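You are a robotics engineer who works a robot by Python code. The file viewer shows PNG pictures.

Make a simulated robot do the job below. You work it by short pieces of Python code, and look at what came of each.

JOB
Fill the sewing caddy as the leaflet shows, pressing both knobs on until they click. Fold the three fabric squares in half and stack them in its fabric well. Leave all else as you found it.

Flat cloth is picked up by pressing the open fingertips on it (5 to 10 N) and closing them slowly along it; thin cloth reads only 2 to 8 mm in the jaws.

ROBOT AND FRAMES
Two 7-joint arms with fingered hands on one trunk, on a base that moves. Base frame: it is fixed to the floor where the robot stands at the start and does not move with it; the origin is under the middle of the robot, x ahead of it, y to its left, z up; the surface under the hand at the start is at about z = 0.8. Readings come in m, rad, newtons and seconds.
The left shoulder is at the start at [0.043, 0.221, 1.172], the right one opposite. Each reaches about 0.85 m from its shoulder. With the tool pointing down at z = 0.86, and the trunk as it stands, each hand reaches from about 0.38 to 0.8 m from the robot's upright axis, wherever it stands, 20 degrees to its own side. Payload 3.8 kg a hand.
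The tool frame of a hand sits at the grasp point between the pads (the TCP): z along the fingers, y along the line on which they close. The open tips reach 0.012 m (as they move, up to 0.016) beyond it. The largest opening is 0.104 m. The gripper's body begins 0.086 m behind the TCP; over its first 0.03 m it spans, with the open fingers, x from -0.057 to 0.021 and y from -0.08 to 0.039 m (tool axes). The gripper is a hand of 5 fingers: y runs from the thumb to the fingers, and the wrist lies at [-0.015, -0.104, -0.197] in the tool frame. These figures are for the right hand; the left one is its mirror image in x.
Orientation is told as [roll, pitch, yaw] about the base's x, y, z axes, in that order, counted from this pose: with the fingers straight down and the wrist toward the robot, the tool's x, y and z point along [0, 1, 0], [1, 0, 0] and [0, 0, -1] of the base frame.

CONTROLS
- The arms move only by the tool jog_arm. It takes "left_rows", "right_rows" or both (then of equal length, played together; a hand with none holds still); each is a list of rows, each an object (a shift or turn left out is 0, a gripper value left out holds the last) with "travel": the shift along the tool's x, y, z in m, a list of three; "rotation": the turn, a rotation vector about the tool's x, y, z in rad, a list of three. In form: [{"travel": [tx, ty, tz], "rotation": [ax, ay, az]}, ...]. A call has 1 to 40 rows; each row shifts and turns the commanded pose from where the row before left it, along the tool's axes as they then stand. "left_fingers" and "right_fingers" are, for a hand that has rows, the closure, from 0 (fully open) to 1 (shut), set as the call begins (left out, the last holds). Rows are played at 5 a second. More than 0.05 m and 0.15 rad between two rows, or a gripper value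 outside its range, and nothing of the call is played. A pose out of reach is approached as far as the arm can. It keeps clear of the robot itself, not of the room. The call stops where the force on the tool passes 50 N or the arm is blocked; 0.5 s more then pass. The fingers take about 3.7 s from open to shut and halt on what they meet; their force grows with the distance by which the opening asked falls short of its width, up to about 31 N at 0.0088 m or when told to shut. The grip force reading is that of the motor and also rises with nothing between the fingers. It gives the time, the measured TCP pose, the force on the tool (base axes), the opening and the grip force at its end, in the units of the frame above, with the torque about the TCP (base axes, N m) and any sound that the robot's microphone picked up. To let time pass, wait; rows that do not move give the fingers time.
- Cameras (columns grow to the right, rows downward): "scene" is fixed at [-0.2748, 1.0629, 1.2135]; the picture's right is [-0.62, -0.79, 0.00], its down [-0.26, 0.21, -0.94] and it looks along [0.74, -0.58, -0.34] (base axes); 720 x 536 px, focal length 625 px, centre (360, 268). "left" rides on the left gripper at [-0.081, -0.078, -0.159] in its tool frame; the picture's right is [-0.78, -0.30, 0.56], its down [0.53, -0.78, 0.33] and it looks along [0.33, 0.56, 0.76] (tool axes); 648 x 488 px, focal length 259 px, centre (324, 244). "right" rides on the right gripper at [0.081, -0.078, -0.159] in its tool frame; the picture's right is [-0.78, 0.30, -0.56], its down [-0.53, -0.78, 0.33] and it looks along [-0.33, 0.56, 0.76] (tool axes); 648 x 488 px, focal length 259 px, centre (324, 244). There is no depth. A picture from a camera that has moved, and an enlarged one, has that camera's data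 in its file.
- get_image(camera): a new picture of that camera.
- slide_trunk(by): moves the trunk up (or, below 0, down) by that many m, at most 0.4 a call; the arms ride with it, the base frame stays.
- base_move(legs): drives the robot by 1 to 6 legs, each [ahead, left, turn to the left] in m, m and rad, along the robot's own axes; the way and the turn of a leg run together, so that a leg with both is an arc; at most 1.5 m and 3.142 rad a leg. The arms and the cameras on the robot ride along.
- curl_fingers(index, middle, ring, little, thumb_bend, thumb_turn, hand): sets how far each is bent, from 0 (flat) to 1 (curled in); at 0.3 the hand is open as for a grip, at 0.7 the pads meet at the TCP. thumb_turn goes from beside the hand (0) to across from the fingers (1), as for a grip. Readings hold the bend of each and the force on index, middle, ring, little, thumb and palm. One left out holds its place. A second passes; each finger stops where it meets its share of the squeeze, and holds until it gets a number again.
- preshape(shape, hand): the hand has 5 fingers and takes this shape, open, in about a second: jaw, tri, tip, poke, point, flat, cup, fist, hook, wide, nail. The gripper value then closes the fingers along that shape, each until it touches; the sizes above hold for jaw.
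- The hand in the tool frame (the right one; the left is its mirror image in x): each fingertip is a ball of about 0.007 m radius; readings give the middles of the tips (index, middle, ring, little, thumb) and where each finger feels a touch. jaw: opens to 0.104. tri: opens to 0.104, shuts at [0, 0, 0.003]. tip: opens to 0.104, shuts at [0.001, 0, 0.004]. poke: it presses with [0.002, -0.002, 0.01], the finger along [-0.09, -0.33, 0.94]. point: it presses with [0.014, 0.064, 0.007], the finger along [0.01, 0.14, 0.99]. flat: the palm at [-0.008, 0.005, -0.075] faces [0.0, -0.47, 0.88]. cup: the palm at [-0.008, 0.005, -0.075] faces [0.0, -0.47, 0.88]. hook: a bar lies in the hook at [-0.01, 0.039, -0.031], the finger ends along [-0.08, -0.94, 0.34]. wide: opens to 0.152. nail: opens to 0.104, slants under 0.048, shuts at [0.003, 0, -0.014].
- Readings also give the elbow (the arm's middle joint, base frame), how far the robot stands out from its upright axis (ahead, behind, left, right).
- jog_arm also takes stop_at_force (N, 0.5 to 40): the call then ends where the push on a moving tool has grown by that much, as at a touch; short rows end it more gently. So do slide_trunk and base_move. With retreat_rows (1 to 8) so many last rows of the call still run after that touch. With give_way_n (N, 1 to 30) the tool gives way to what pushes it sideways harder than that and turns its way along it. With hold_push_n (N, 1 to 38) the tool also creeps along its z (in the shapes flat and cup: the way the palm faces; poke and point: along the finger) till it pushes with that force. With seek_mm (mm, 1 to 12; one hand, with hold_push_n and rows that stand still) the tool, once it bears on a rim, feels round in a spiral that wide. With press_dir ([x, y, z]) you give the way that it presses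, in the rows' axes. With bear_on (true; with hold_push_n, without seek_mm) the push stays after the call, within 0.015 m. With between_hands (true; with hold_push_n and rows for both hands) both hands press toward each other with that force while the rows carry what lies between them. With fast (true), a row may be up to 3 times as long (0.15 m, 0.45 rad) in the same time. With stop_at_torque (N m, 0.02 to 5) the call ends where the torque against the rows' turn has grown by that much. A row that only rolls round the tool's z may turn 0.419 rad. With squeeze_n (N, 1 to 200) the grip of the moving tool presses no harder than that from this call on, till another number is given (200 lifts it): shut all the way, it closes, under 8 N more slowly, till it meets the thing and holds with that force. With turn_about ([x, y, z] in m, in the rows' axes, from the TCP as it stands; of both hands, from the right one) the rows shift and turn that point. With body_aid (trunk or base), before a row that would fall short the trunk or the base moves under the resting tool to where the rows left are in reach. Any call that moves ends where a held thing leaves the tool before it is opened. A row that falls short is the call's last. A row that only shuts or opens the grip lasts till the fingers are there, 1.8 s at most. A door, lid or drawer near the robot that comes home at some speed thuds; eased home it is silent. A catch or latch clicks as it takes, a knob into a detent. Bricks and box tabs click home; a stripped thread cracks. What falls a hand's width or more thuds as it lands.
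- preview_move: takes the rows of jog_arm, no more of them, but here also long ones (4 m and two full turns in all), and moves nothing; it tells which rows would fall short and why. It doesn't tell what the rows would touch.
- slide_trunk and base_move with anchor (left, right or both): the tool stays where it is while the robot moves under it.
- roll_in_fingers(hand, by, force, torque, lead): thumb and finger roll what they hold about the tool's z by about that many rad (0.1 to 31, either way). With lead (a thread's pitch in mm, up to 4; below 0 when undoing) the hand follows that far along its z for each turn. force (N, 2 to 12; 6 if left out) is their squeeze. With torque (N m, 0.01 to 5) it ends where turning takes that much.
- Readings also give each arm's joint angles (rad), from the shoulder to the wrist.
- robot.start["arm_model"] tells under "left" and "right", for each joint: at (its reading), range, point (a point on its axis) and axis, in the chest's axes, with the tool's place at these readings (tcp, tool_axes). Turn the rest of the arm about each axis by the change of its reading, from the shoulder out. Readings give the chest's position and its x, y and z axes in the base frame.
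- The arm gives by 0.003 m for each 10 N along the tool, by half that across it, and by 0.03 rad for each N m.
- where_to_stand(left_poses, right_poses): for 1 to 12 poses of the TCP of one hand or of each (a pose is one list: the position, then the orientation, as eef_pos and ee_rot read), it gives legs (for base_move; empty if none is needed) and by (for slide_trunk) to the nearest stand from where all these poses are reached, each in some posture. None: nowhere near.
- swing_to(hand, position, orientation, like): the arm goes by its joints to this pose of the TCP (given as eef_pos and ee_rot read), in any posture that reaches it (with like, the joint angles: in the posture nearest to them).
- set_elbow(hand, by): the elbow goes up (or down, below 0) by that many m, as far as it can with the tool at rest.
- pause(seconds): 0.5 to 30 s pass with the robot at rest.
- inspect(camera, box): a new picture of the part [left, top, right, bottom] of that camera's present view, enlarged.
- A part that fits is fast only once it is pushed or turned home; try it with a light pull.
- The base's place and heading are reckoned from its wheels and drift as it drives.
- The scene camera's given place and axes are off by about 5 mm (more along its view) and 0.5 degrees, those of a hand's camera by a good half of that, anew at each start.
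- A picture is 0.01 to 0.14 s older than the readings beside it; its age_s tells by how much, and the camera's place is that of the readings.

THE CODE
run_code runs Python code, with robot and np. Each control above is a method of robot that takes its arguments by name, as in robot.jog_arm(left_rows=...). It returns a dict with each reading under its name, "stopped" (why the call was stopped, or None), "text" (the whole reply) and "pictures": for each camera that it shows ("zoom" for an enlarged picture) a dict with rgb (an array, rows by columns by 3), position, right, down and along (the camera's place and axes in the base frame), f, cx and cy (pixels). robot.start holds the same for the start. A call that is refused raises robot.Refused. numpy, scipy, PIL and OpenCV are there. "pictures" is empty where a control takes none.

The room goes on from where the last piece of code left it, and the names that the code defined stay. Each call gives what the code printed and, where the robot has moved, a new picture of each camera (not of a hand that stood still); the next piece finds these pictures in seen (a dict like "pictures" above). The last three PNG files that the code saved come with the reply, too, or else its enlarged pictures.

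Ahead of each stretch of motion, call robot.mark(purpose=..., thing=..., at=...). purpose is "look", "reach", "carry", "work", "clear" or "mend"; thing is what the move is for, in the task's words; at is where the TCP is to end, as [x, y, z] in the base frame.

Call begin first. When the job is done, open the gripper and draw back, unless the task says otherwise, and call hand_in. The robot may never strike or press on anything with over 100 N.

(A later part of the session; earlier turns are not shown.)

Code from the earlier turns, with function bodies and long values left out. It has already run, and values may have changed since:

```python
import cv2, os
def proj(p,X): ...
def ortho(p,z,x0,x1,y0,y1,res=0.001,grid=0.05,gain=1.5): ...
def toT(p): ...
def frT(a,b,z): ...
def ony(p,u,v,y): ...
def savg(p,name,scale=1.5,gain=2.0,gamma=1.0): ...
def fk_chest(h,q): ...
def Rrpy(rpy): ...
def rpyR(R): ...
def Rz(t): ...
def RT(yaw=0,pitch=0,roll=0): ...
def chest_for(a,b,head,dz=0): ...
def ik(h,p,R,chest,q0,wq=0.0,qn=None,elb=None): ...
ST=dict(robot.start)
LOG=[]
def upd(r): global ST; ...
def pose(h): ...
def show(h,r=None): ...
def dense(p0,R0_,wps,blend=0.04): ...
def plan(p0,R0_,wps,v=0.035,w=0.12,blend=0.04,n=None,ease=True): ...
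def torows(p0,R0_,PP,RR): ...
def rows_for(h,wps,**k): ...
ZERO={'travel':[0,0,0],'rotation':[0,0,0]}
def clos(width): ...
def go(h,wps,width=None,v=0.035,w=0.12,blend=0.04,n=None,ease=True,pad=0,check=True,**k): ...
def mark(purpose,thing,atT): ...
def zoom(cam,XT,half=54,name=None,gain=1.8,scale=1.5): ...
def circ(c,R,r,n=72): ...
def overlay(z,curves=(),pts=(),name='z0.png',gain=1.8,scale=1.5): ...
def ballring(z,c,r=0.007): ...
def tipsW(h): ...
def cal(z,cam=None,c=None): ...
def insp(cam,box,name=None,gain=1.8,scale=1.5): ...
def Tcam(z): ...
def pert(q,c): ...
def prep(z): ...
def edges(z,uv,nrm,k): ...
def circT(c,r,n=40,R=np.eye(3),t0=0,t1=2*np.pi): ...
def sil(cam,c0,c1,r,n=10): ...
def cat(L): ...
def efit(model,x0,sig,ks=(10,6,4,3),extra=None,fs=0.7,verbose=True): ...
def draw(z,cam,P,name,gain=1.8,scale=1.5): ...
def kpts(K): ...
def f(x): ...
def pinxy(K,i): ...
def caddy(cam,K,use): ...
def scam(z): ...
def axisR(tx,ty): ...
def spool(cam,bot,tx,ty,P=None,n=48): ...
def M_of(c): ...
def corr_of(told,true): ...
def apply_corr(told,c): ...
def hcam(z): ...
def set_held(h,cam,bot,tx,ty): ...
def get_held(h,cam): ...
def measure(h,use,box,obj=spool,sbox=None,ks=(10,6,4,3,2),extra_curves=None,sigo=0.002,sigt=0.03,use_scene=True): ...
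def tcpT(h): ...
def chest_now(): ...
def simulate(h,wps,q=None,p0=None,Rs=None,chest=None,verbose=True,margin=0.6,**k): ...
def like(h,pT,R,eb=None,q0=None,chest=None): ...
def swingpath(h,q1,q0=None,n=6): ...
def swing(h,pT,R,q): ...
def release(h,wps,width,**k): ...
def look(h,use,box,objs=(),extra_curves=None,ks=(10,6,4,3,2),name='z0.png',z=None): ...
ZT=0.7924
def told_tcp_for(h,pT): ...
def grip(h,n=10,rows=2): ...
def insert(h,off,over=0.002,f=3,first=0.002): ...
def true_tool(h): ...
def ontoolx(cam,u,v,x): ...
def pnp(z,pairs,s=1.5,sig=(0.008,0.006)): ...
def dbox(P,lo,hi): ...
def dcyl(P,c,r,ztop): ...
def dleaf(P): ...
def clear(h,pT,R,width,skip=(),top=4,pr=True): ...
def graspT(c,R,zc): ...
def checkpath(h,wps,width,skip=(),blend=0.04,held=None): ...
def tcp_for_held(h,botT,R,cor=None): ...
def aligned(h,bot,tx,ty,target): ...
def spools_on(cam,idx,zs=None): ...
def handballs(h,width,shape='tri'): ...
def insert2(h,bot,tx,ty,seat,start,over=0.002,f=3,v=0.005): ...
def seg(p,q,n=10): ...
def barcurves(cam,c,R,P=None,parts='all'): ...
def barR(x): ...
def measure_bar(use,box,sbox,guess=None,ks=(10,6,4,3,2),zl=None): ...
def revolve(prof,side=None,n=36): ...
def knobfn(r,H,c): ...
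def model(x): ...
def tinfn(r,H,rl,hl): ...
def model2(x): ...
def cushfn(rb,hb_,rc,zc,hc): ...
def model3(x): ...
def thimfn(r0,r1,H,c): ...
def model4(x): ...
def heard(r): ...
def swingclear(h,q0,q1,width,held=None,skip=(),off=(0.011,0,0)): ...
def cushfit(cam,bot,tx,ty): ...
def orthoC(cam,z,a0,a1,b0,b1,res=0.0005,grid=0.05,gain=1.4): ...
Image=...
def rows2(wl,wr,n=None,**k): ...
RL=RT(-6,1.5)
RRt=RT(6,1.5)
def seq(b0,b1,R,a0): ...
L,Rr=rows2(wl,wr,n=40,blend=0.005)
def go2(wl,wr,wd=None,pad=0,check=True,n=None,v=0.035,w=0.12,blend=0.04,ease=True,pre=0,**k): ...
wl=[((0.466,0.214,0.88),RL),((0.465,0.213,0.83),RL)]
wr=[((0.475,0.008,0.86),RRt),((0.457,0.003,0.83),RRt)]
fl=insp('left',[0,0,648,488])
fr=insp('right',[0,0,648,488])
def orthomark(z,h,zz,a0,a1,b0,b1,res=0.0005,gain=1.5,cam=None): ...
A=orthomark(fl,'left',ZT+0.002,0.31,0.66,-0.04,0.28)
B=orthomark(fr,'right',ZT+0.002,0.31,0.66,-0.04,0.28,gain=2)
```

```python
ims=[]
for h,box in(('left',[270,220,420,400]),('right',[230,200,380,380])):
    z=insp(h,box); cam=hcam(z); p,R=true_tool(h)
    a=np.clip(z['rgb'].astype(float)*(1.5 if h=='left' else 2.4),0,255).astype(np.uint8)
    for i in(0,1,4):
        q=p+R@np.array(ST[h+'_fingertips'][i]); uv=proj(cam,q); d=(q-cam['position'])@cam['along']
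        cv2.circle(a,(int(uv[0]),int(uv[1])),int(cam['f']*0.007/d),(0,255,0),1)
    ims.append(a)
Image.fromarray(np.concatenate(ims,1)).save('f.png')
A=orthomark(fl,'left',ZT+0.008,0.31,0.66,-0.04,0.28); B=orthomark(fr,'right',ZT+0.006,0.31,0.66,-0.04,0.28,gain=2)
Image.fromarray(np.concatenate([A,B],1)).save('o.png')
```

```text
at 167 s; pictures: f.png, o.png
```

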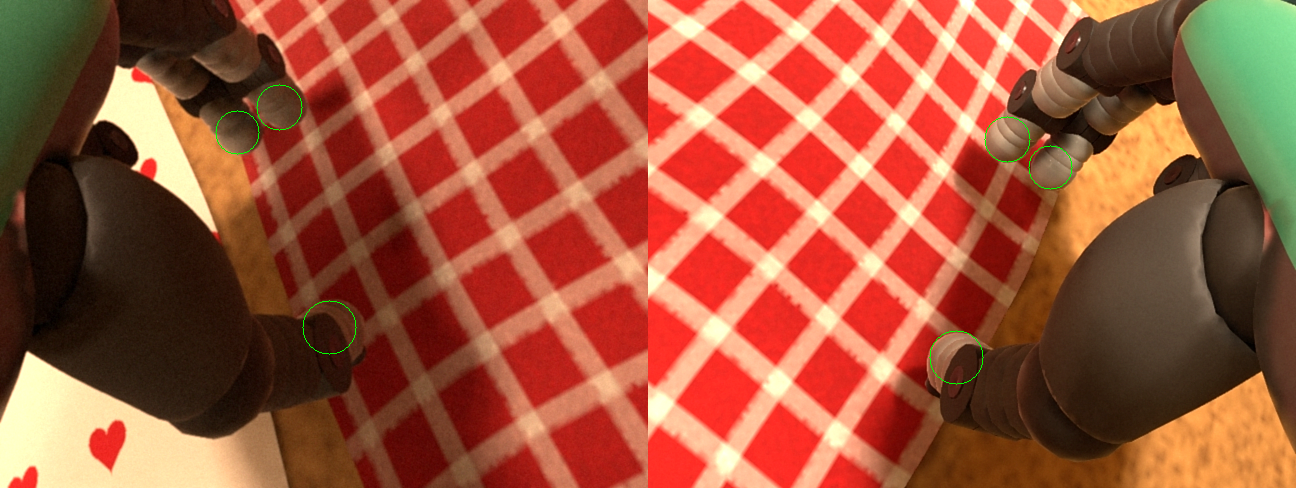

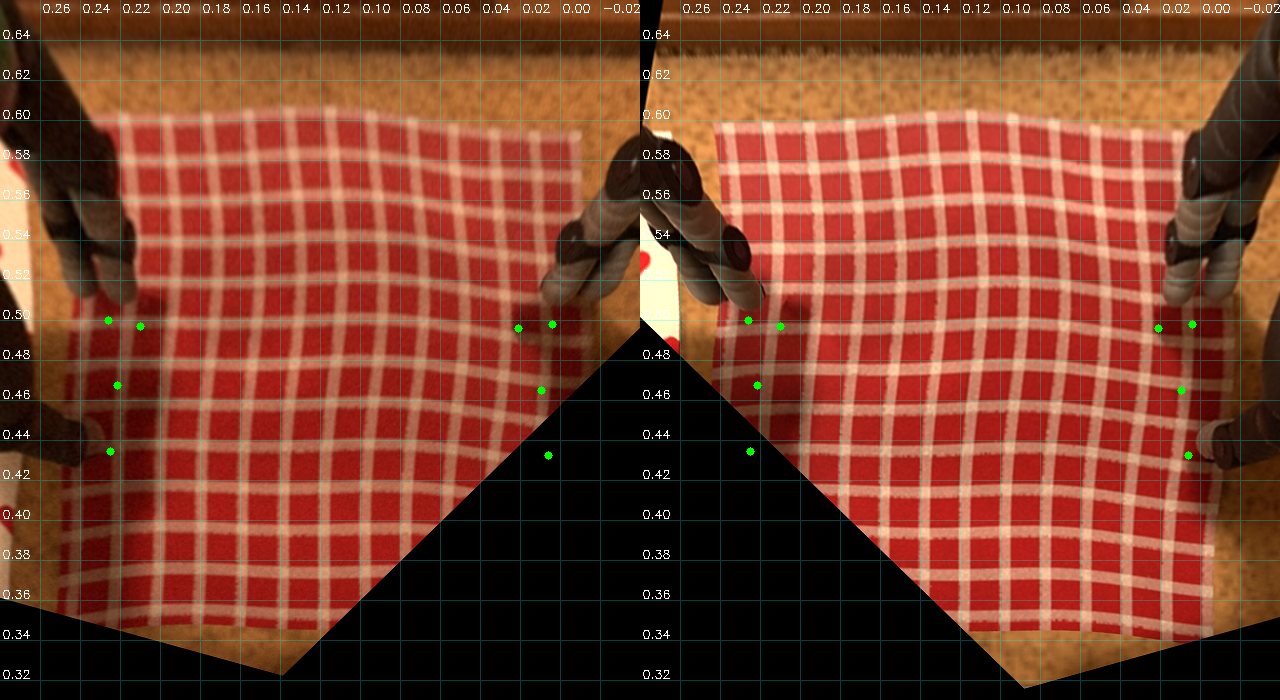

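```python
pl=tcpT('left')+[0.0077,0,-0.0185]; pr_=tcpT('right')+[0.003,0.001,-0.017]
mark('reach','checked fabric square',(pl+pr_)/2)
r=go2([(pl,RL)],[(pr_,RRt)],n=3)
r=upd(robot.jog_arm(left_rows=[ZERO]*7,right_rows=[ZERO]*7,hold_push_n=7)); show('left'); show('right'); print(r['text'])
```

```text
left t 167.6 T [0.4725 0.2119 0.8136] rpy [ 0.1 -1.4 -6. ] w 0.049 grip 0.0 F [-0.1  0.7  3.9] ff [0.0, 0.0, 0.1, 0.1, 0.1, 0.0] elbow [0.33  0.563 1.047] q [ 1.1   0.77 -1.62  2.28  0.29 -1.44  1.5 ] stopped: None
right t 167.6 T [0.4601 0.003  0.8126] rpy [ 0.  -1.9  6. ] w 0.0502 grip 0.1 F [-0.  -0.3  0.3] ff [0.0, 0.1, 0.0, 0.0, 0.0, 0.0] elbow [ 0.15  -0.282  0.981] q [ 0.06  0.91 -0.58  2.43  0.17 -1.28  0.9 ] stopped: None
[]
left t 169.5 T [0.4728 0.2123 0.8138] rpy [ 0.  -1.2 -6. ] w 0.0498 grip 0.1 F [0.2 1.  6.4] ff [0.0, 0.1, 0.0, 0.0, 0.0, 0.1] elbow [0.33  0.563 1.047] q [ 1.1   0.78 -1.61  2.28  0.3  -1.43  1.5 ] stopped: None
right t 169.5 T [0.4601 0.0031 0.812 ] rpy [-0.1 -1.7  6. ] w 0.0502 grip 0.1 F [-0.5 -0.9  4.9] ff [0.0, 0.0, 0.0, 0.0, 0.0, 0.0] elbow [ 0.15  -0.282  0.981] q [ 0.06  0.91 -0.58  2.42  0.18 -1.28  0.9 ] stopped: None
clock: 169.5
left_eef_pos: [0.3621, 0.3708, 0.8138]
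left_ee_rot: [0.0, -0.021, 0.27]
left_ft_force: [-0.2, 1.0, 6.4]
left_mean force: [-0.23, 0.82, 6.99]
left_wrist_torque: [-0.08, 0.24, -0.05]
left_width: 0.0498
left_finger_force: 0.1
left_shape: tri
left_bend: [0.51, 0.5, 0.95, 0.96, 0.52, 1.0]
left_finger forces: [0.0, 0.1, 0.0, 0.0, 0.0, 0.1]
left_fingertips: [[-0.0081, 0.0305, 0.0032], [0.0083, 0.0319, 0.0041], [0.0258, -0.0062, -0.0554], [0.0362, -0.0088, -0.061], [0.0001, -0.0332, 0.0026]]
left_joint angles: [1.105, 0.775, -1.614, 2.276, 0.298, -1.433, 1.499]
left_elbow: [0.1011, 0.645, 1.0468]
right_eef_pos: [0.427, 0.1715, 0.812]
right_ee_rot: [-0.002, -0.029, 0.48]
right_ft_force: [-0.1, -1.0, 4.9]
right_mean force: [-0.07, -0.37, 6.31]
right_wrist_torque: [-0.07, 0.12, 0.02]
right_width: 0.0502
right_finger_force: 0.1
right_shape: tri
right_bend: [0.5, 0.5, 0.95, 0.96, 0.51, 1.0]
right_finger forces: [0.0, 0.0, 0.0, 0.0, 0.0, 0.0]
right_fingertips: [[0.0083, 0.0322, 0.0034], [-0.0088, 0.0326, 0.0034], [-0.0246, -0.0079, -0.0546], [-0.0373, -0.0078, -0.0616], [-0.0001, -0.0327, 0.0029]]
right_joint angles: [0.059, 0.909, -0.579, 2.421, 0.175, -1.278, 0.899]
right_elbow: [0.2431, -0.2069, 0.9811]
left joints allow a turn about the tool's z of: [4.363, -1.396]
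right joints allow a turn about the tool's z of: [1.396, -4.363]
trunk travel left (down, up): [-0.249, 0.207]
robot x, y, heading: [0.0324, 0.1848, 0.378]
stands out: [0.44, 0.36, 0.45, 0.52]
chest position: [0.0321, 0.1846, 1.178]
chest axes: [[0.926, 0.3606, -0.1123], [-0.3629, 0.9318, 0.0], [0.1046, 0.0408, 0.9937]]
at 169 s; pictures: scene, right, left
```

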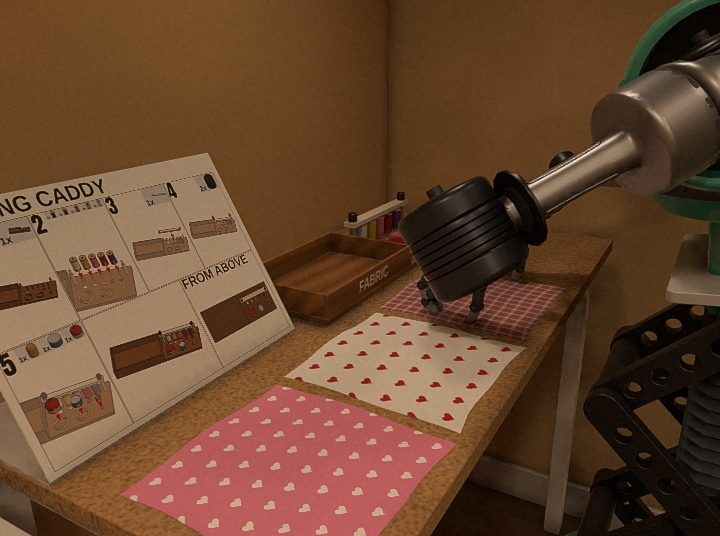

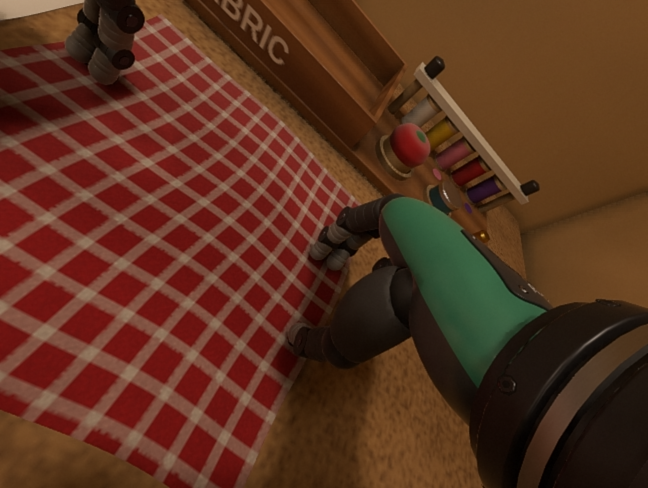

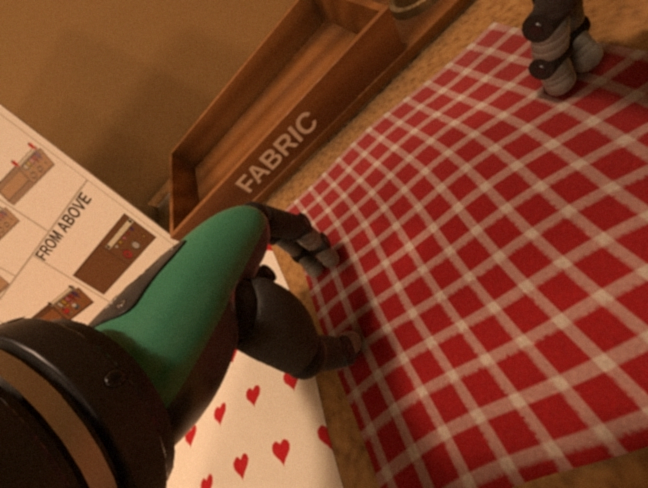

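```python
for l in LOG[-4:]:
    for h in('left','right'):
        print(h,l.get('clock'),toT(np.array(l[h+'_ft_force'])).round(2),toT(np.array(l[h+'_wrist_torque'])).round(3))
print([k for k in ST.keys()])
ims=[]
for h,box in(('left',[270,220,420,400]),('right',[230,200,380,380])):
    z=insp(h,box); ims.append(np.clip(z['rgb'].astype(float)*(1.5 if h=='left' else 2.4),0,255).astype(np.uint8))
z=insp('left',[500,10,630,110]); ims.append(np.clip(z['rgb'].astype(float)*1.5,0,255).astype(np.uint8))
z=insp('scene',[400,260,520,350]); a=np.clip(z['rgb'].astype(float)*2,0,255).astype(np.uint8); ims.append(cv2.resize(a,(648,488)))
Image.fromarray(np.concatenate([np.concatenate(ims[:2],1),np.concatenate(ims[2:],1)],0)).save('f.png')
```

```text
left 163.5 [ 0.43  0.26 -0.1 ] [-0.032  0.056 -0.03 ]
right 163.5 [-0.41  0.05  0.1 ] [ 0.004 -0.045 -0.01 ]
left 166.5 [0.24 0.34 0.4 ] [-0.032  0.056 -0.03 ]
right 166.5 [-0.37  0.15  0.1 ] [-0.015 -0.037 -0.03 ]
left 167.6 [-0.06  0.67  3.9 ] [-0.001  0.162 -0.03 ]
right 167.6 [-0.02 -0.32  0.3 ] [0.033 0.03  0.02 ]
left 169.5 [0.18 1.   6.4 ] [ 0.014  0.253 -0.05 ]
right 169.5 [-0.46 -0.89  4.9 ] [-0.021  0.137  0.02 ]
['stopped', 'text', 'clock', 'left_eef_pos', 'left_ee_rot', 'left_ft_force', 'left_wrist_torque', 'left_width', 'left_finger_force', 'left_shape', 'left_bend', 'left_finger forces', 'left_fingertips', 'left_joint angles', 'left_elbow', 'right_eef_pos', 'right_ee_rot', 'right_ft_force', 'right_wrist_torque', 'right_width', 'right_finger_force', 'right_shape', 'right_bend', 'right_finger forces', 'right_fingertips', 'right_joint angles', 'right_elbow', 'trunk travel left (down, up)', 'robot x, y, heading', 'stands out', 'chest position', 'chest axes', 'pictures', 'arm_model', "right joints allow a turn about the tool's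 z of", 'left_mean force', 'right_mean force', 'right_touch', 'stopped in row 10 (right hand)', 'stopped in row 9 (right hand)', "left joints allow a turn about the tool's z of", 'left_touch', 'stopped in row 9 (left hand)', 'stopped in row 6 (right hand)', 'stopped in row 8 (right hand)', 'heard', 'stopped in row 7 (right hand)', 'stopped in row 5 (right hand)', 'stopped in row 4 (right hand)']
at 169 s; pictures: f.png
```

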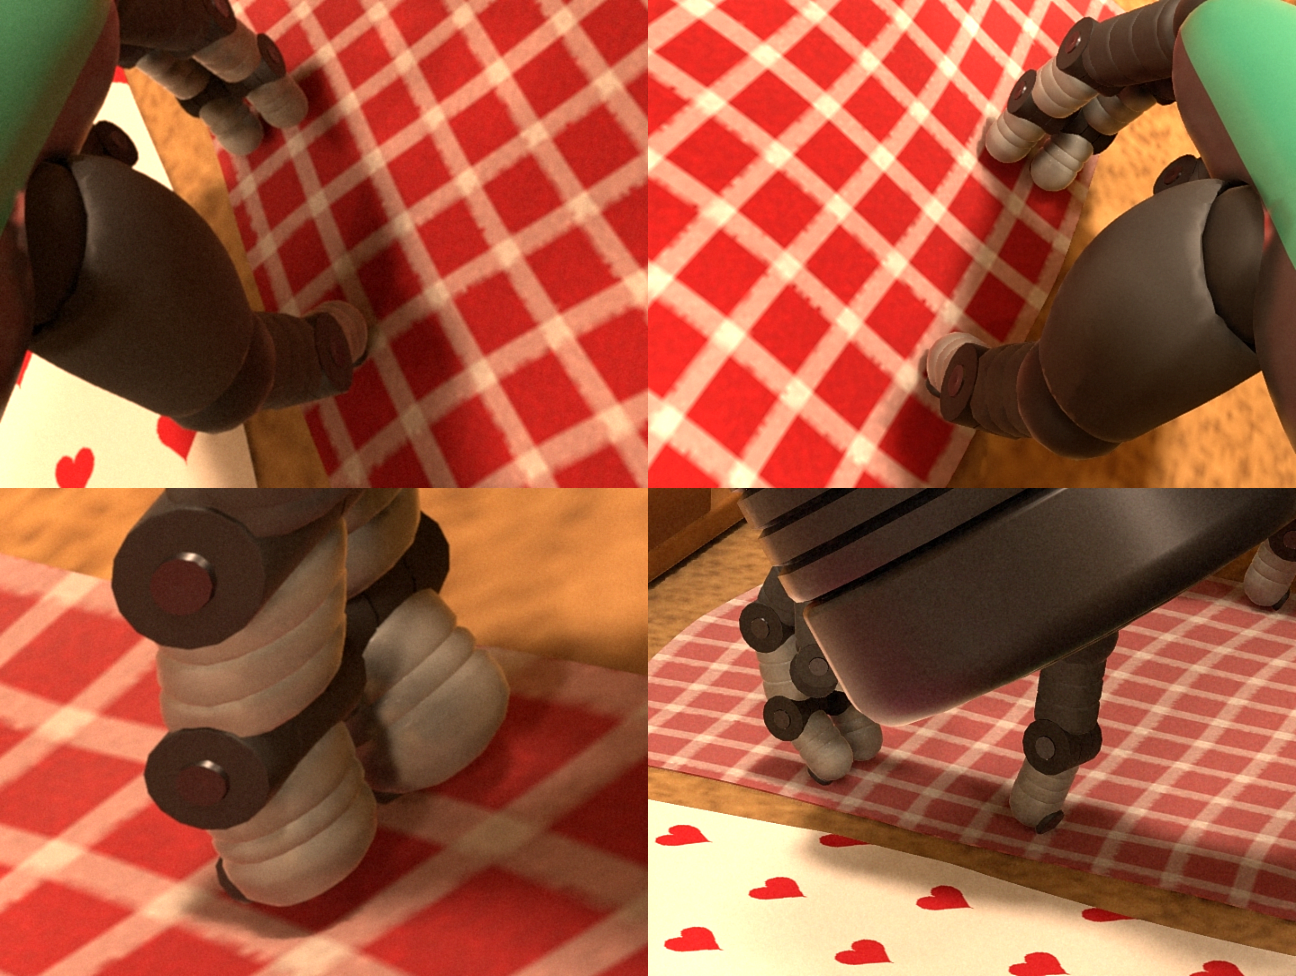

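```python
def bal():
    for h,t0 in(('left',0.056),('right',-0.005)):
        F=toT(np.array(ST[h+'_ft_force'])); t=toT(np.array(ST[h+'_wrist_torque'])); print(h,'F',F.round(1),'tq',t.round(3),'centre of push a',round(-(t[1]-t0)/max(F[2],0.1),4))
row={'travel':[0,0,0],'rotation':[float(np.radians(0.8)),0,0]}
r=upd(robot.jog_arm(left_rows=[row]*2+[ZERO]*3,right_rows=[row]*2+[ZERO]*3,hold_push_n=7)); show('left'); show('right'); bal()
```

```text
left t 170.6 T [0.4734 0.2117 0.8132] rpy [-0.3  0.  -6.2] w 0.0502 grip 0.0 F [ 0.1 -0.2  6.6] ff [0.0, 0.1, 0.0, 0.0, 0.0, 0.0] elbow [0.332 0.564 1.048] q [ 1.11  0.78 -1.6   2.26  0.33 -1.42  1.49] stopped: None
right t 170.6 T [0.46   0.0031 0.8108] rpy [-0.2 -0.3  6.2] w 0.0498 grip 0.1 F [ 0.4 -0.6  6.5] ff [0.0, 0.0, 0.0, 0.0, 0.0, 0.1] elbow [ 0.154 -0.28   0.979] q [ 0.08  0.9  -0.58  2.41  0.2  -1.3   0.88] stopped: None
left F [ 0.1 -0.2  6.6] tq [-0.039  0.037 -0.09 ] centre of push a 0.0029
right F [ 0.4 -0.6  6.5] tq [-0.004  0.098  0.06 ] centre of push a -0.0159
at 171 s; pictures: scene
```

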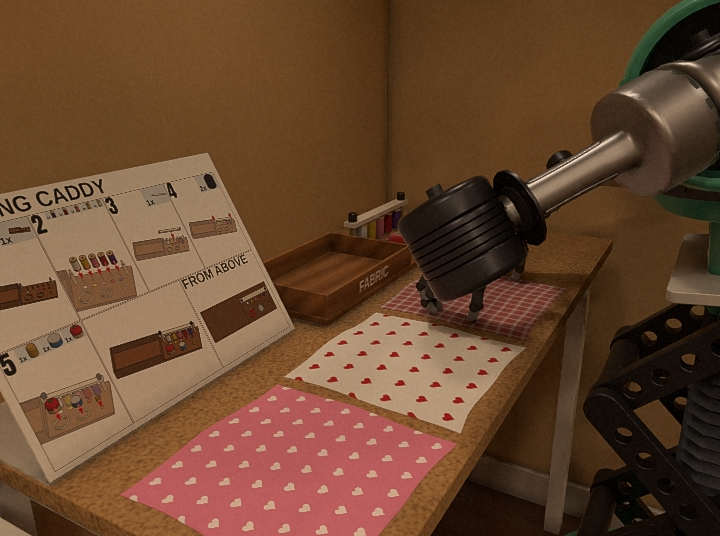

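```python
mark('work','checked fabric square',(tcpT('left')+tcpT('right'))/2)
row={'travel':[0,0,0],'rotation':[float(np.radians(0.5)),0,0]}
r=upd(robot.jog_arm(left_rows=[ZERO]*12,right_rows=[row]+[ZERO]*11,left_fingers=1.0,right_fingers=1.0,hold_push_n=7,squeeze_n=20)); show('left'); show('right'); bal()
print(ST['left_fingertips'],ST['right_fingertips']); print([l for l in r['text'].split('\n') if 'touch' in l])
ims=[]
for h,box in(('left',[270,220,420,400]),('right',[230,200,380,380])):
    z=insp(h,box); ims.append(np.clip(z['rgb'].astype(float)*(1.5 if h=='left' else 2.4),0,255).astype(np.uint8))
z=insp('left',[490,10,640,140]); ims.append(np.clip(z['rgb'].astype(float)*1.5,0,255).astype(np.uint8))
z=insp('scene',[390,250,560,360]); a=np.clip(z['rgb'].astype(float)*2,0,255).astype(np.uint8); ims.append(cv2.resize(a,(648,488)))
Image.fromarray(np.concatenate([np.concatenate(ims[:2],1),np.concatenate(ims[2:],1)],0)).save('f.png')
```

```text
left t 173.5 T [0.474  0.2115 0.8134] rpy [-0.4 -0.2 -6.1] w 0.0068 grip 19.8 F [1.1 0.8 7.8] ff [0.0, 0.0, 0.0, 0.1, 0.0, 0.1] elbow [0.331 0.564 1.047] q [ 1.1   0.78 -1.6   2.26  0.33 -1.42  1.49] stopped: None
right t 173.5 T [0.4603 0.0032 0.8088] rpy [0.  0.3 6.2] w 0.0122 grip 19.9 F [-0.2  1.2  3.1] ff [0.1, 0.1, 0.0, 0.0, 0.0, 0.0] elbow [ 0.155 -0.279  0.978] q [ 0.08  0.9  -0.58  2.4   0.22 -1.3   0.88] stopped: None
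left F [1.1 0.8 7.8] tq [-0.033 -0.03   0.02 ] centre of push a 0.011
right F [-0.2  1.2  3.1] tq [-0.039 -0.017 -0.02 ] centre of push a 0.0038
[[-0.0085, 0.0079, 0.0042], [0.0093, 0.0083, -0.0001], [0.0252, -0.007, -0.0653], [0.0371, -0.0063, -0.0701], [-0.0016, -0.0029, 0.0009]] [[0.0071, 0.0119, 0.001], [-0.0103, -0.0014, 0.0005], [-0.0249, -0.0068, -0.0596], [-0.0356, -0.0084, -0.066], [0.0039, -0.0041, -0.0012]]
[]
at 174 s; pictures: scene, right, left, f.png
```

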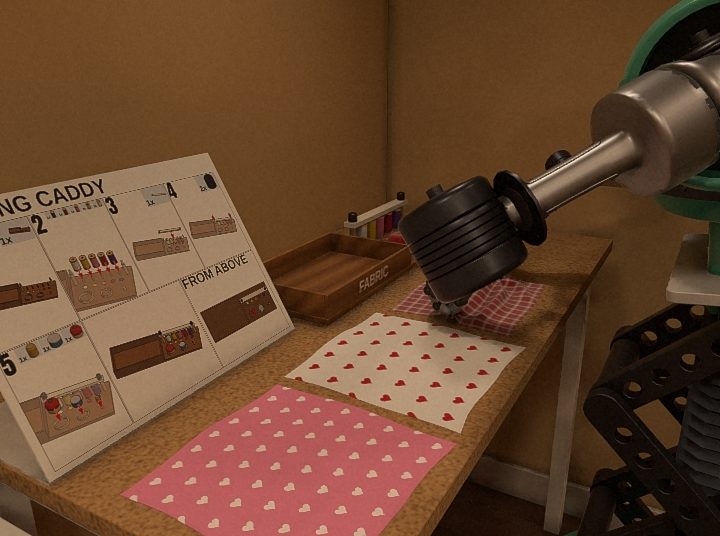

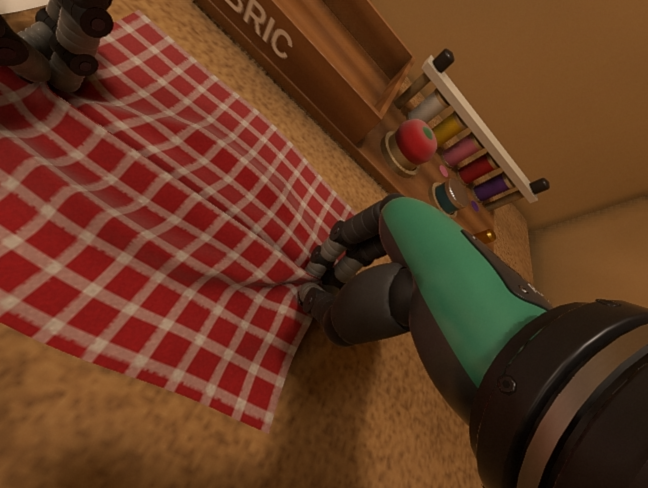

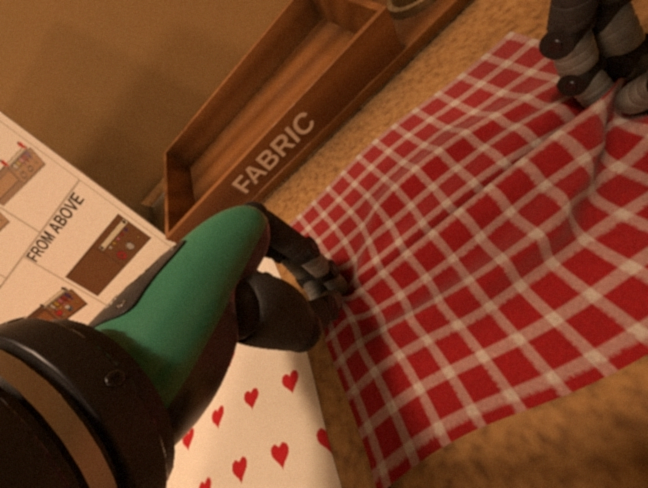

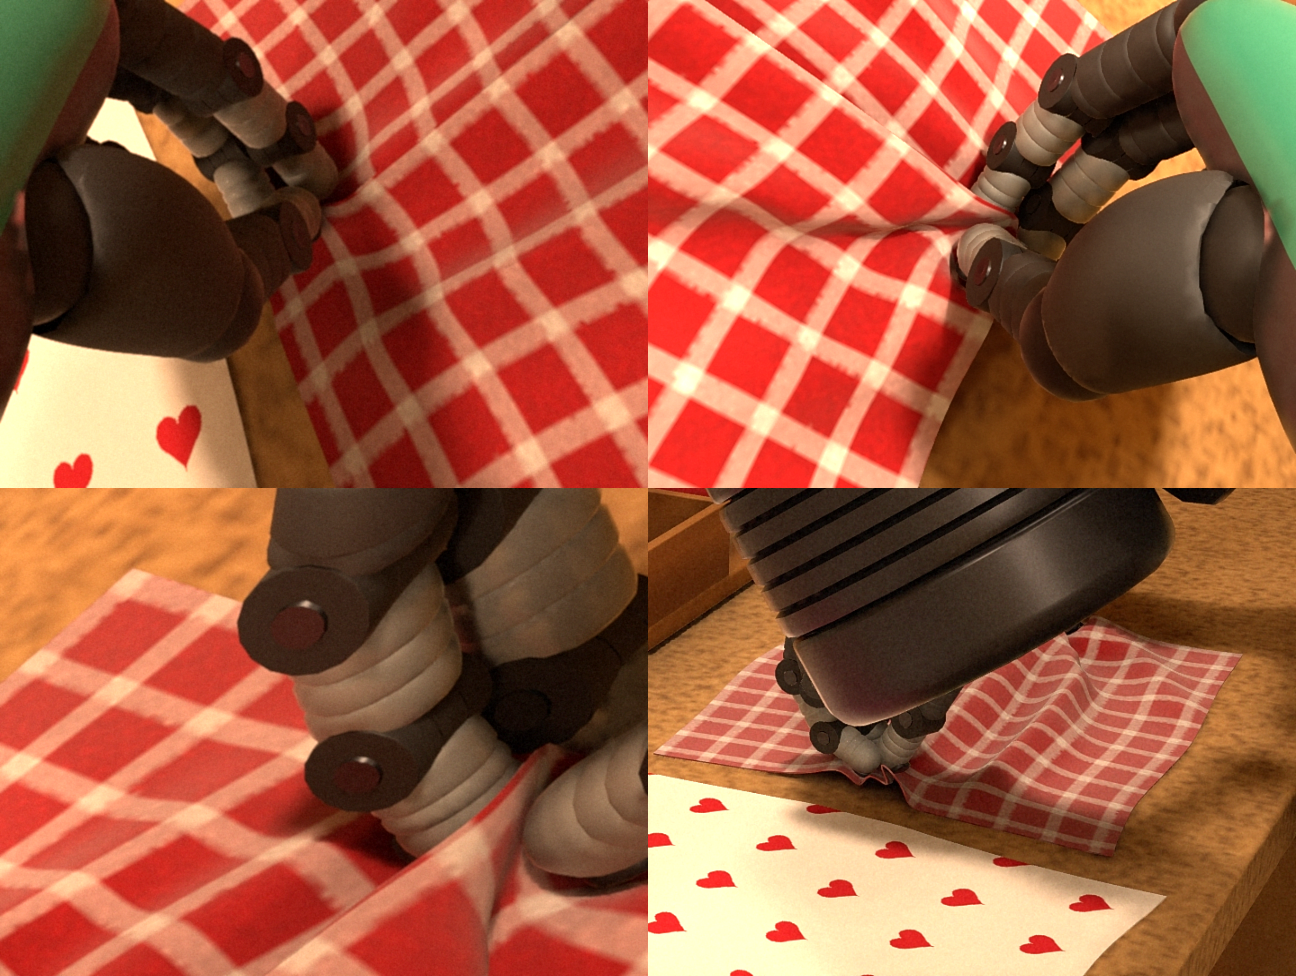

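```python
RL=RT(-6,0); RRt=RT(6,0)
PL=tcpT('left'); PR=tcpT('right')
mark('carry','checked fabric square',(0.68,0.19,0.84))
r=go2([((PL[0]+0.001,PL[1],0.825),RL),((PL[0]+0.012,PL[1]+0.001,0.85),RL)],[((PR[0]+0.002,PR[1],0.823),RRt),((PR[0]+0.018,PR[1]-0.001,0.848),RRt)],n=6,blend=0.01)
def closeups(sb=(370,220,570,370)):
    ims=[]
    for h,box in(('left',[270,220,420,400]),('right',[230,200,380,380])):
        z=insp(h,box); ims.append(np.clip(z['rgb'].astype(float)*(1.5 if h=='left' else 2.2),0,255).astype(np.uint8))
    z=insp('right',[0,0,200,150]); ims.append(np.clip(z['rgb'].astype(float)*2.2,0,255).astype(np.uint8))
    z=insp('scene',sb); a=np.clip(z['rgb'].astype(float)*2,0,255).astype(np.uint8); ims.append(cv2.resize(a,(648,488)))
    Image.fromarray(np.concatenate([np.concatenate(ims[:2],1),np.concatenate(ims[2:],1)],0)).save('f.png')
closeups(); print(ST['left_fingertips'],ST['right_fingertips'])
```

```text
left t 174.8 T [0.4738 0.2122 0.8156] rpy [ 0.   0.1 -6. ] w 0.0 grip 0.1 F [-0.   0.5  0.3] ff [0.0, 0.0, 0.0, 0.0, 0.0, 0.0] elbow [0.332 0.562 1.048] q [ 1.11  0.77 -1.6   2.27  0.34 -1.44  1.48] stopped: stopped in row 2 (left hand): the held thing left the tool; the commanded pose is now the measured one
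right t 174.8 T [0.4612 0.0032 0.8145] rpy [-0.1  0.4  6.2] w 0.0023 grip 20.1 F [-0.5  0.2 -0.2] ff [0.1, 0.1, 0.0, 0.0, 0.0, 0.0] elbow [ 0.157 -0.28   0.978] q [ 0.09  0.9  -0.57  2.42  0.23 -1.32  0.87] stopped: stopped in row 2 (left hand): the held thing left the tool; the commanded pose is now the measured one
[]
[[-0.0096, 0.0042, 0.0044], [0.0093, 0.0082, 0.004], [0.0256, -0.0069, -0.0563], [0.0357, -0.0093, -0.0635], [0.0005, -0.0006, 0.0025]] [[0.0091, 0.0102, 0.003], [-0.0085, -0.0026, 0.0039], [-0.0255, -0.0045, -0.0658], [-0.0373, -0.0048, -0.0708], [0.0043, -0.0038, -0.0001]]
at 176 s; pictures: scene, right, left, f.png
```

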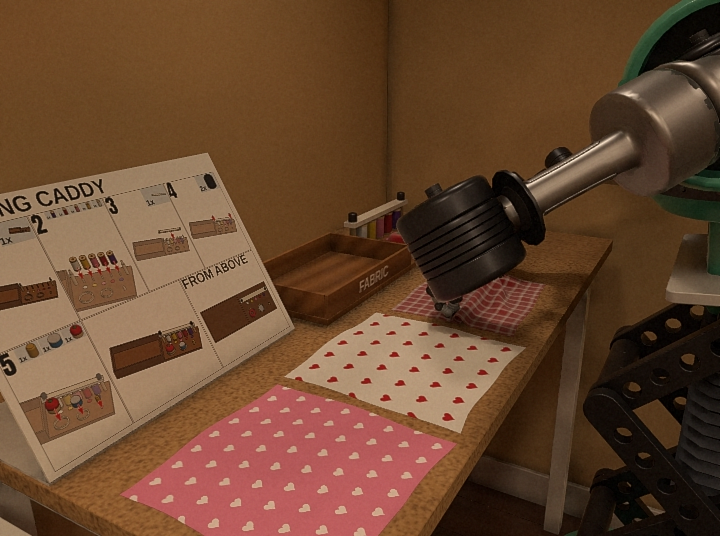

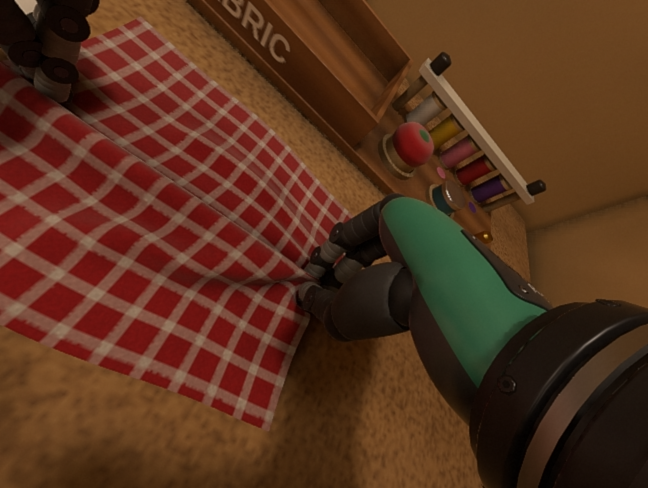

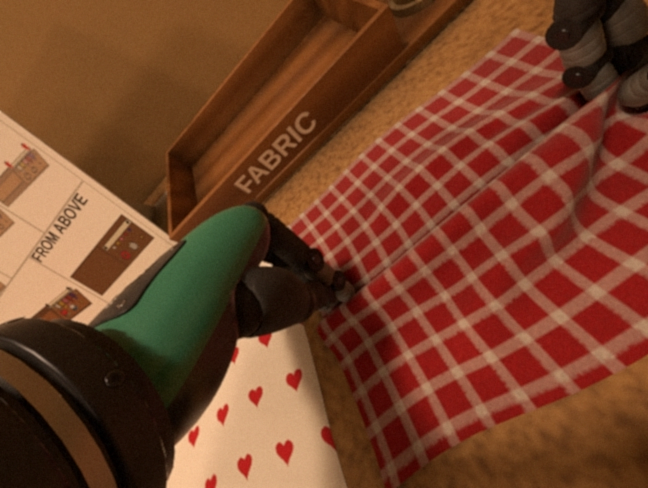

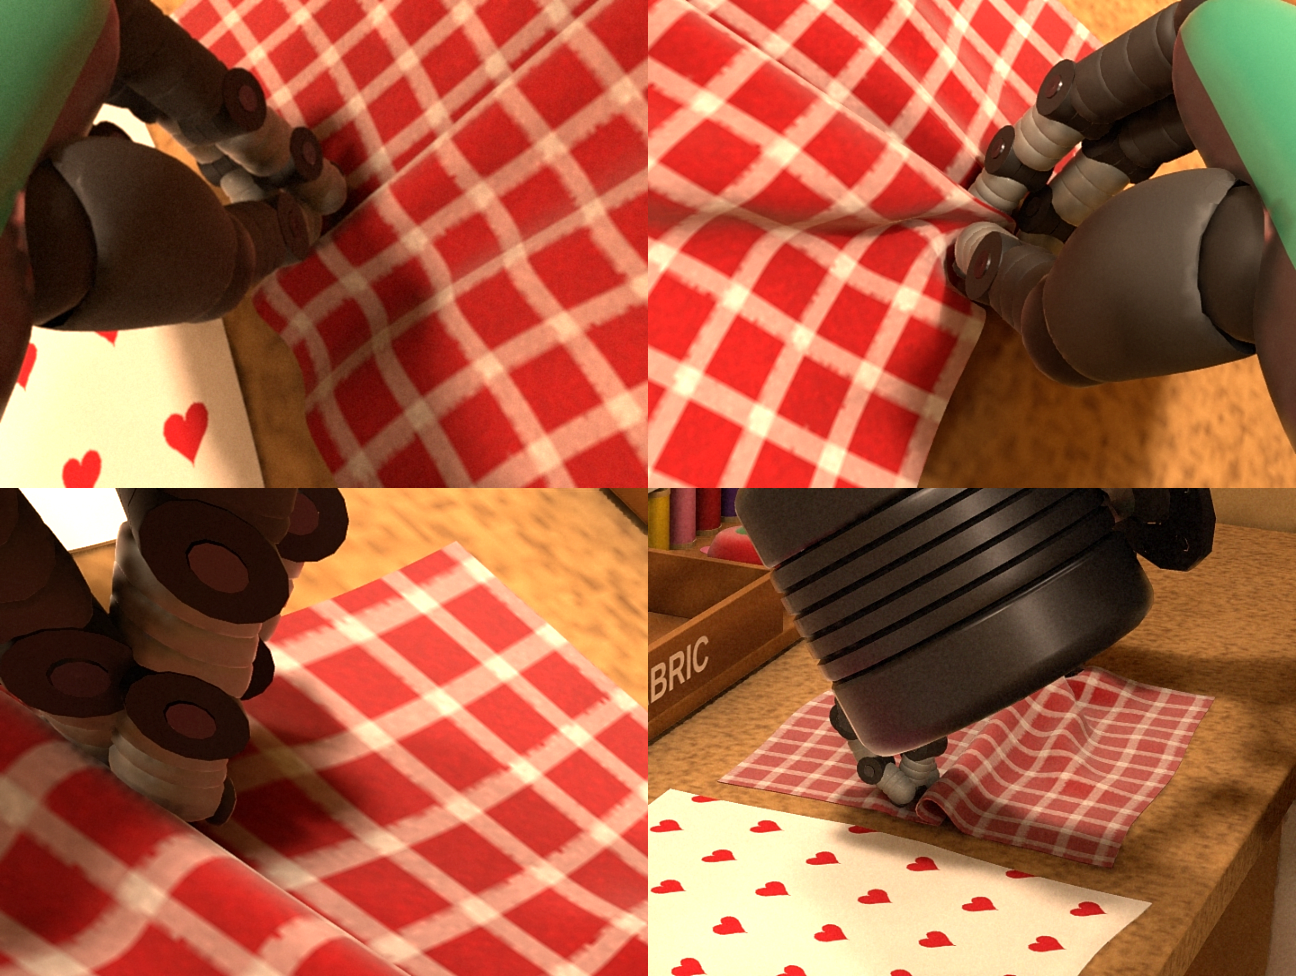

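```python
fl=insp('left',[280,170,648,488],'a.png',gain=1.5); fr=insp('right',[0,0,400,440],'b.png',gain=2.2)
z=insp('scene',[410,280,510,345],'c.png',gain=2.2)
print(true_tool('left')[0],true_tool('right')[0])
for X in [(0.47,0.245,ZT),(0.45,0.245,ZT),(0.47,0.245,ZT+0.01),(0.47,0.225,ZT),(0.36,0.245,ZT)]: print(X,(proj(scam(z),np.array(X))*1.5).round())
```

```text
[0.4763 0.2212 0.8194] [0.469  0.0105 0.8147]
(0.47, 0.245, 0.7924) [396. 524.]
(0.45, 0.245, 0.7924) [522. 551.]
(0.47, 0.245, 0.8024) [399. 463.]
(0.47, 0.225, 0.7924) [447. 477.]
(0.36, 0.245, 0.7924) [1115.  680.]
at 177 s; pictures: a.png, b.png, c.png
```

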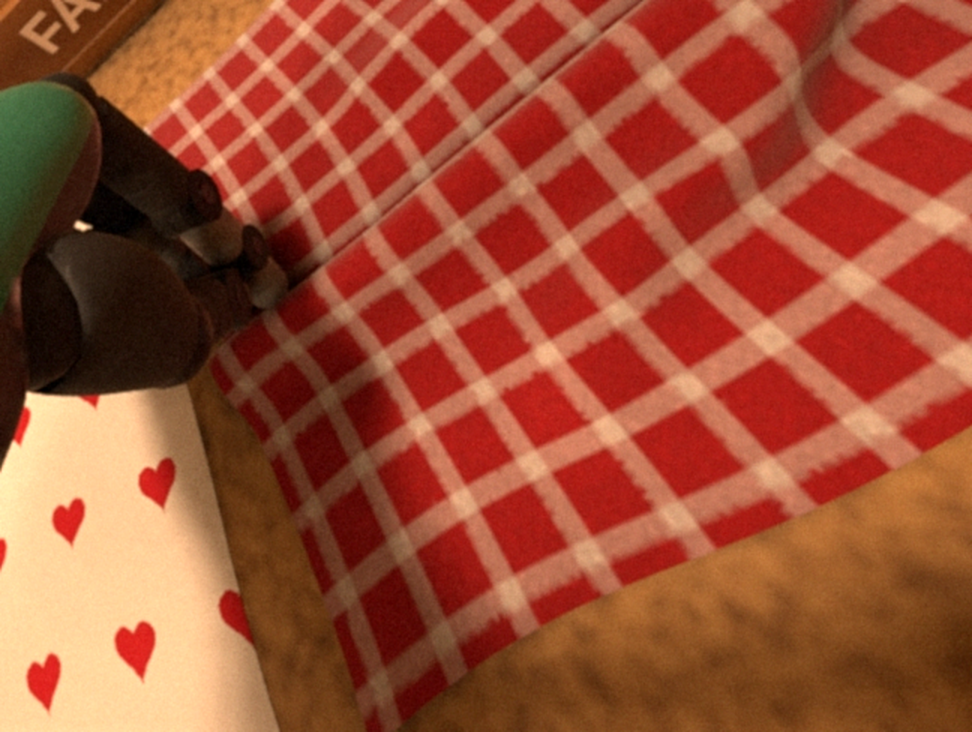

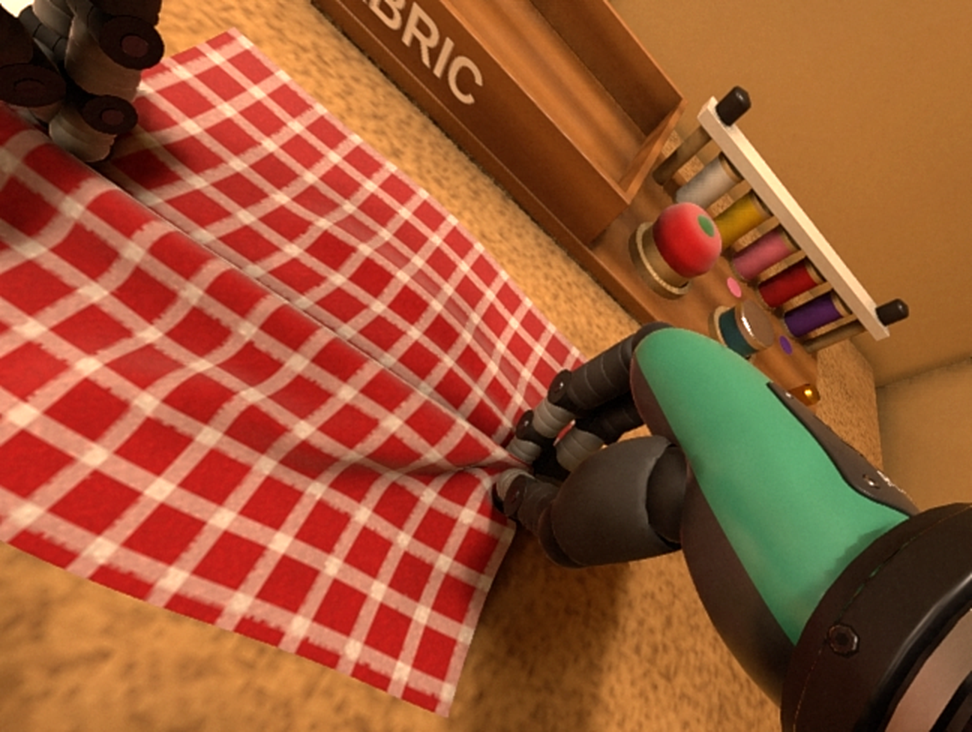

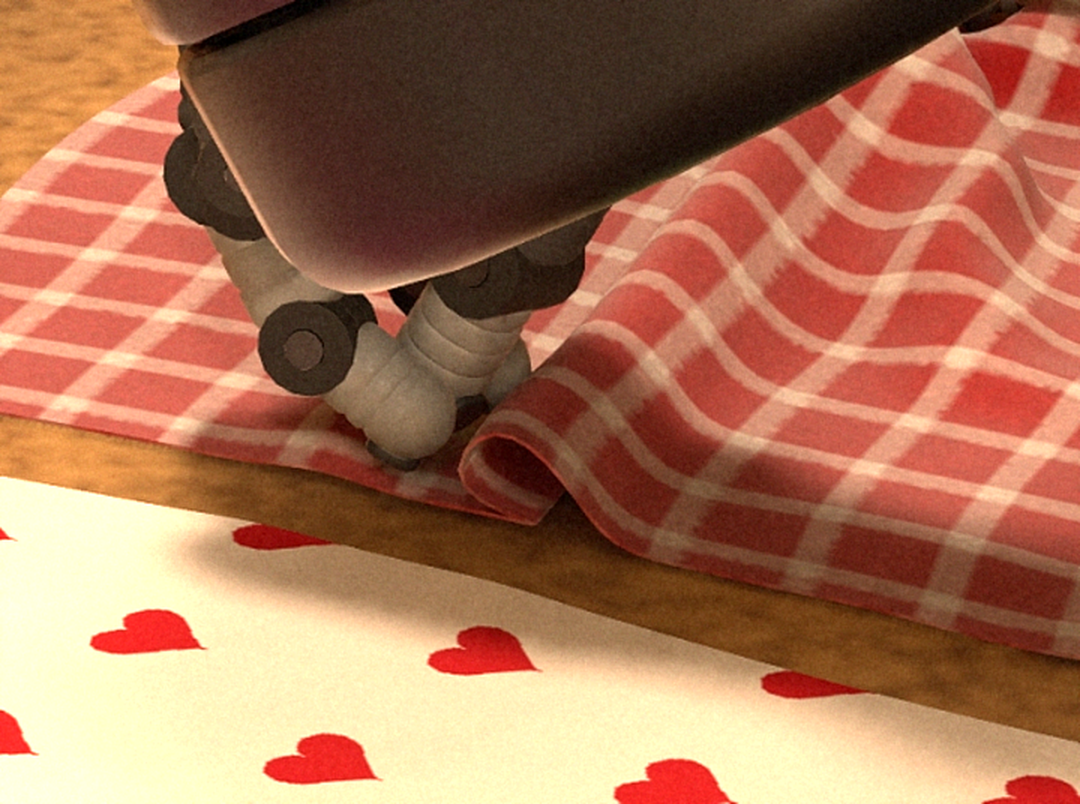

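```python
PL=tcpT('left')
mark('mend','checked fabric square',(PL[0]-0.011,PL[1]-0.002,0.83))
rows=rows_for('left',[((PL[0]+0.002,PL[1],0.838),RL)],n=2,ease=False)
rows+= [ZERO]*2
p0,R0_=pose('left')
PP,RR=plan(frT(PL[0]+0.002,PL[1],0.838),RL,[(frT(PL[0]-0.011,PL[1]-0.002,0.832),RL)],n=4); rows+=torows(frT(PL[0]+0.002,PL[1],0.838),RL,PP,RR)
r=upd(robot.jog_arm(left_rows=rows,left_fingers=clos(0.048))); show('left'); show('right')
fl=insp('left',[0,0,648,488]); fr=insp('right',[0,0,648,488])
A=orthomark(fl,'left',ZT+0.009,0.33,0.62,0.0,0.28); B=orthomark(fr,'right',ZT+0.006,0.33,0.62,0.0,0.28,gain=2)
Image.fromarray(np.concatenate([A,B],1)).save('o.png')
z=insp('scene',[410,280,510,345],'c.png',gain=2.2)
```

```text
left t 179.0 T [0.4631 0.2101 0.8321] rpy [ 0.  0. -6.] w 0.0471 grip 0.1 F [0.1 0.2 0. ] ff [0.0, 0.0, 0.1, 0.0, 0.1, 0.1] elbow [0.332 0.563 1.05 ] q [ 1.11  0.78 -1.57  2.33  0.36 -1.49  1.48] stopped: None
right t 179.0 T [0.4613 0.0031 0.8147] rpy [-0.1  0.4  6.2] w 0.0008 grip 20.2 F [ 0.1 -0.1 -0.3] ff [0.0, 0.0, 0.0, 0.0, 0.1, 0.1] elbow [ 0.158 -0.279  0.978] q [ 0.09  0.9  -0.57  2.41  0.23 -1.32  0.87] stopped: None
at 179 s; pictures: scene, left, o.png, c.png
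```

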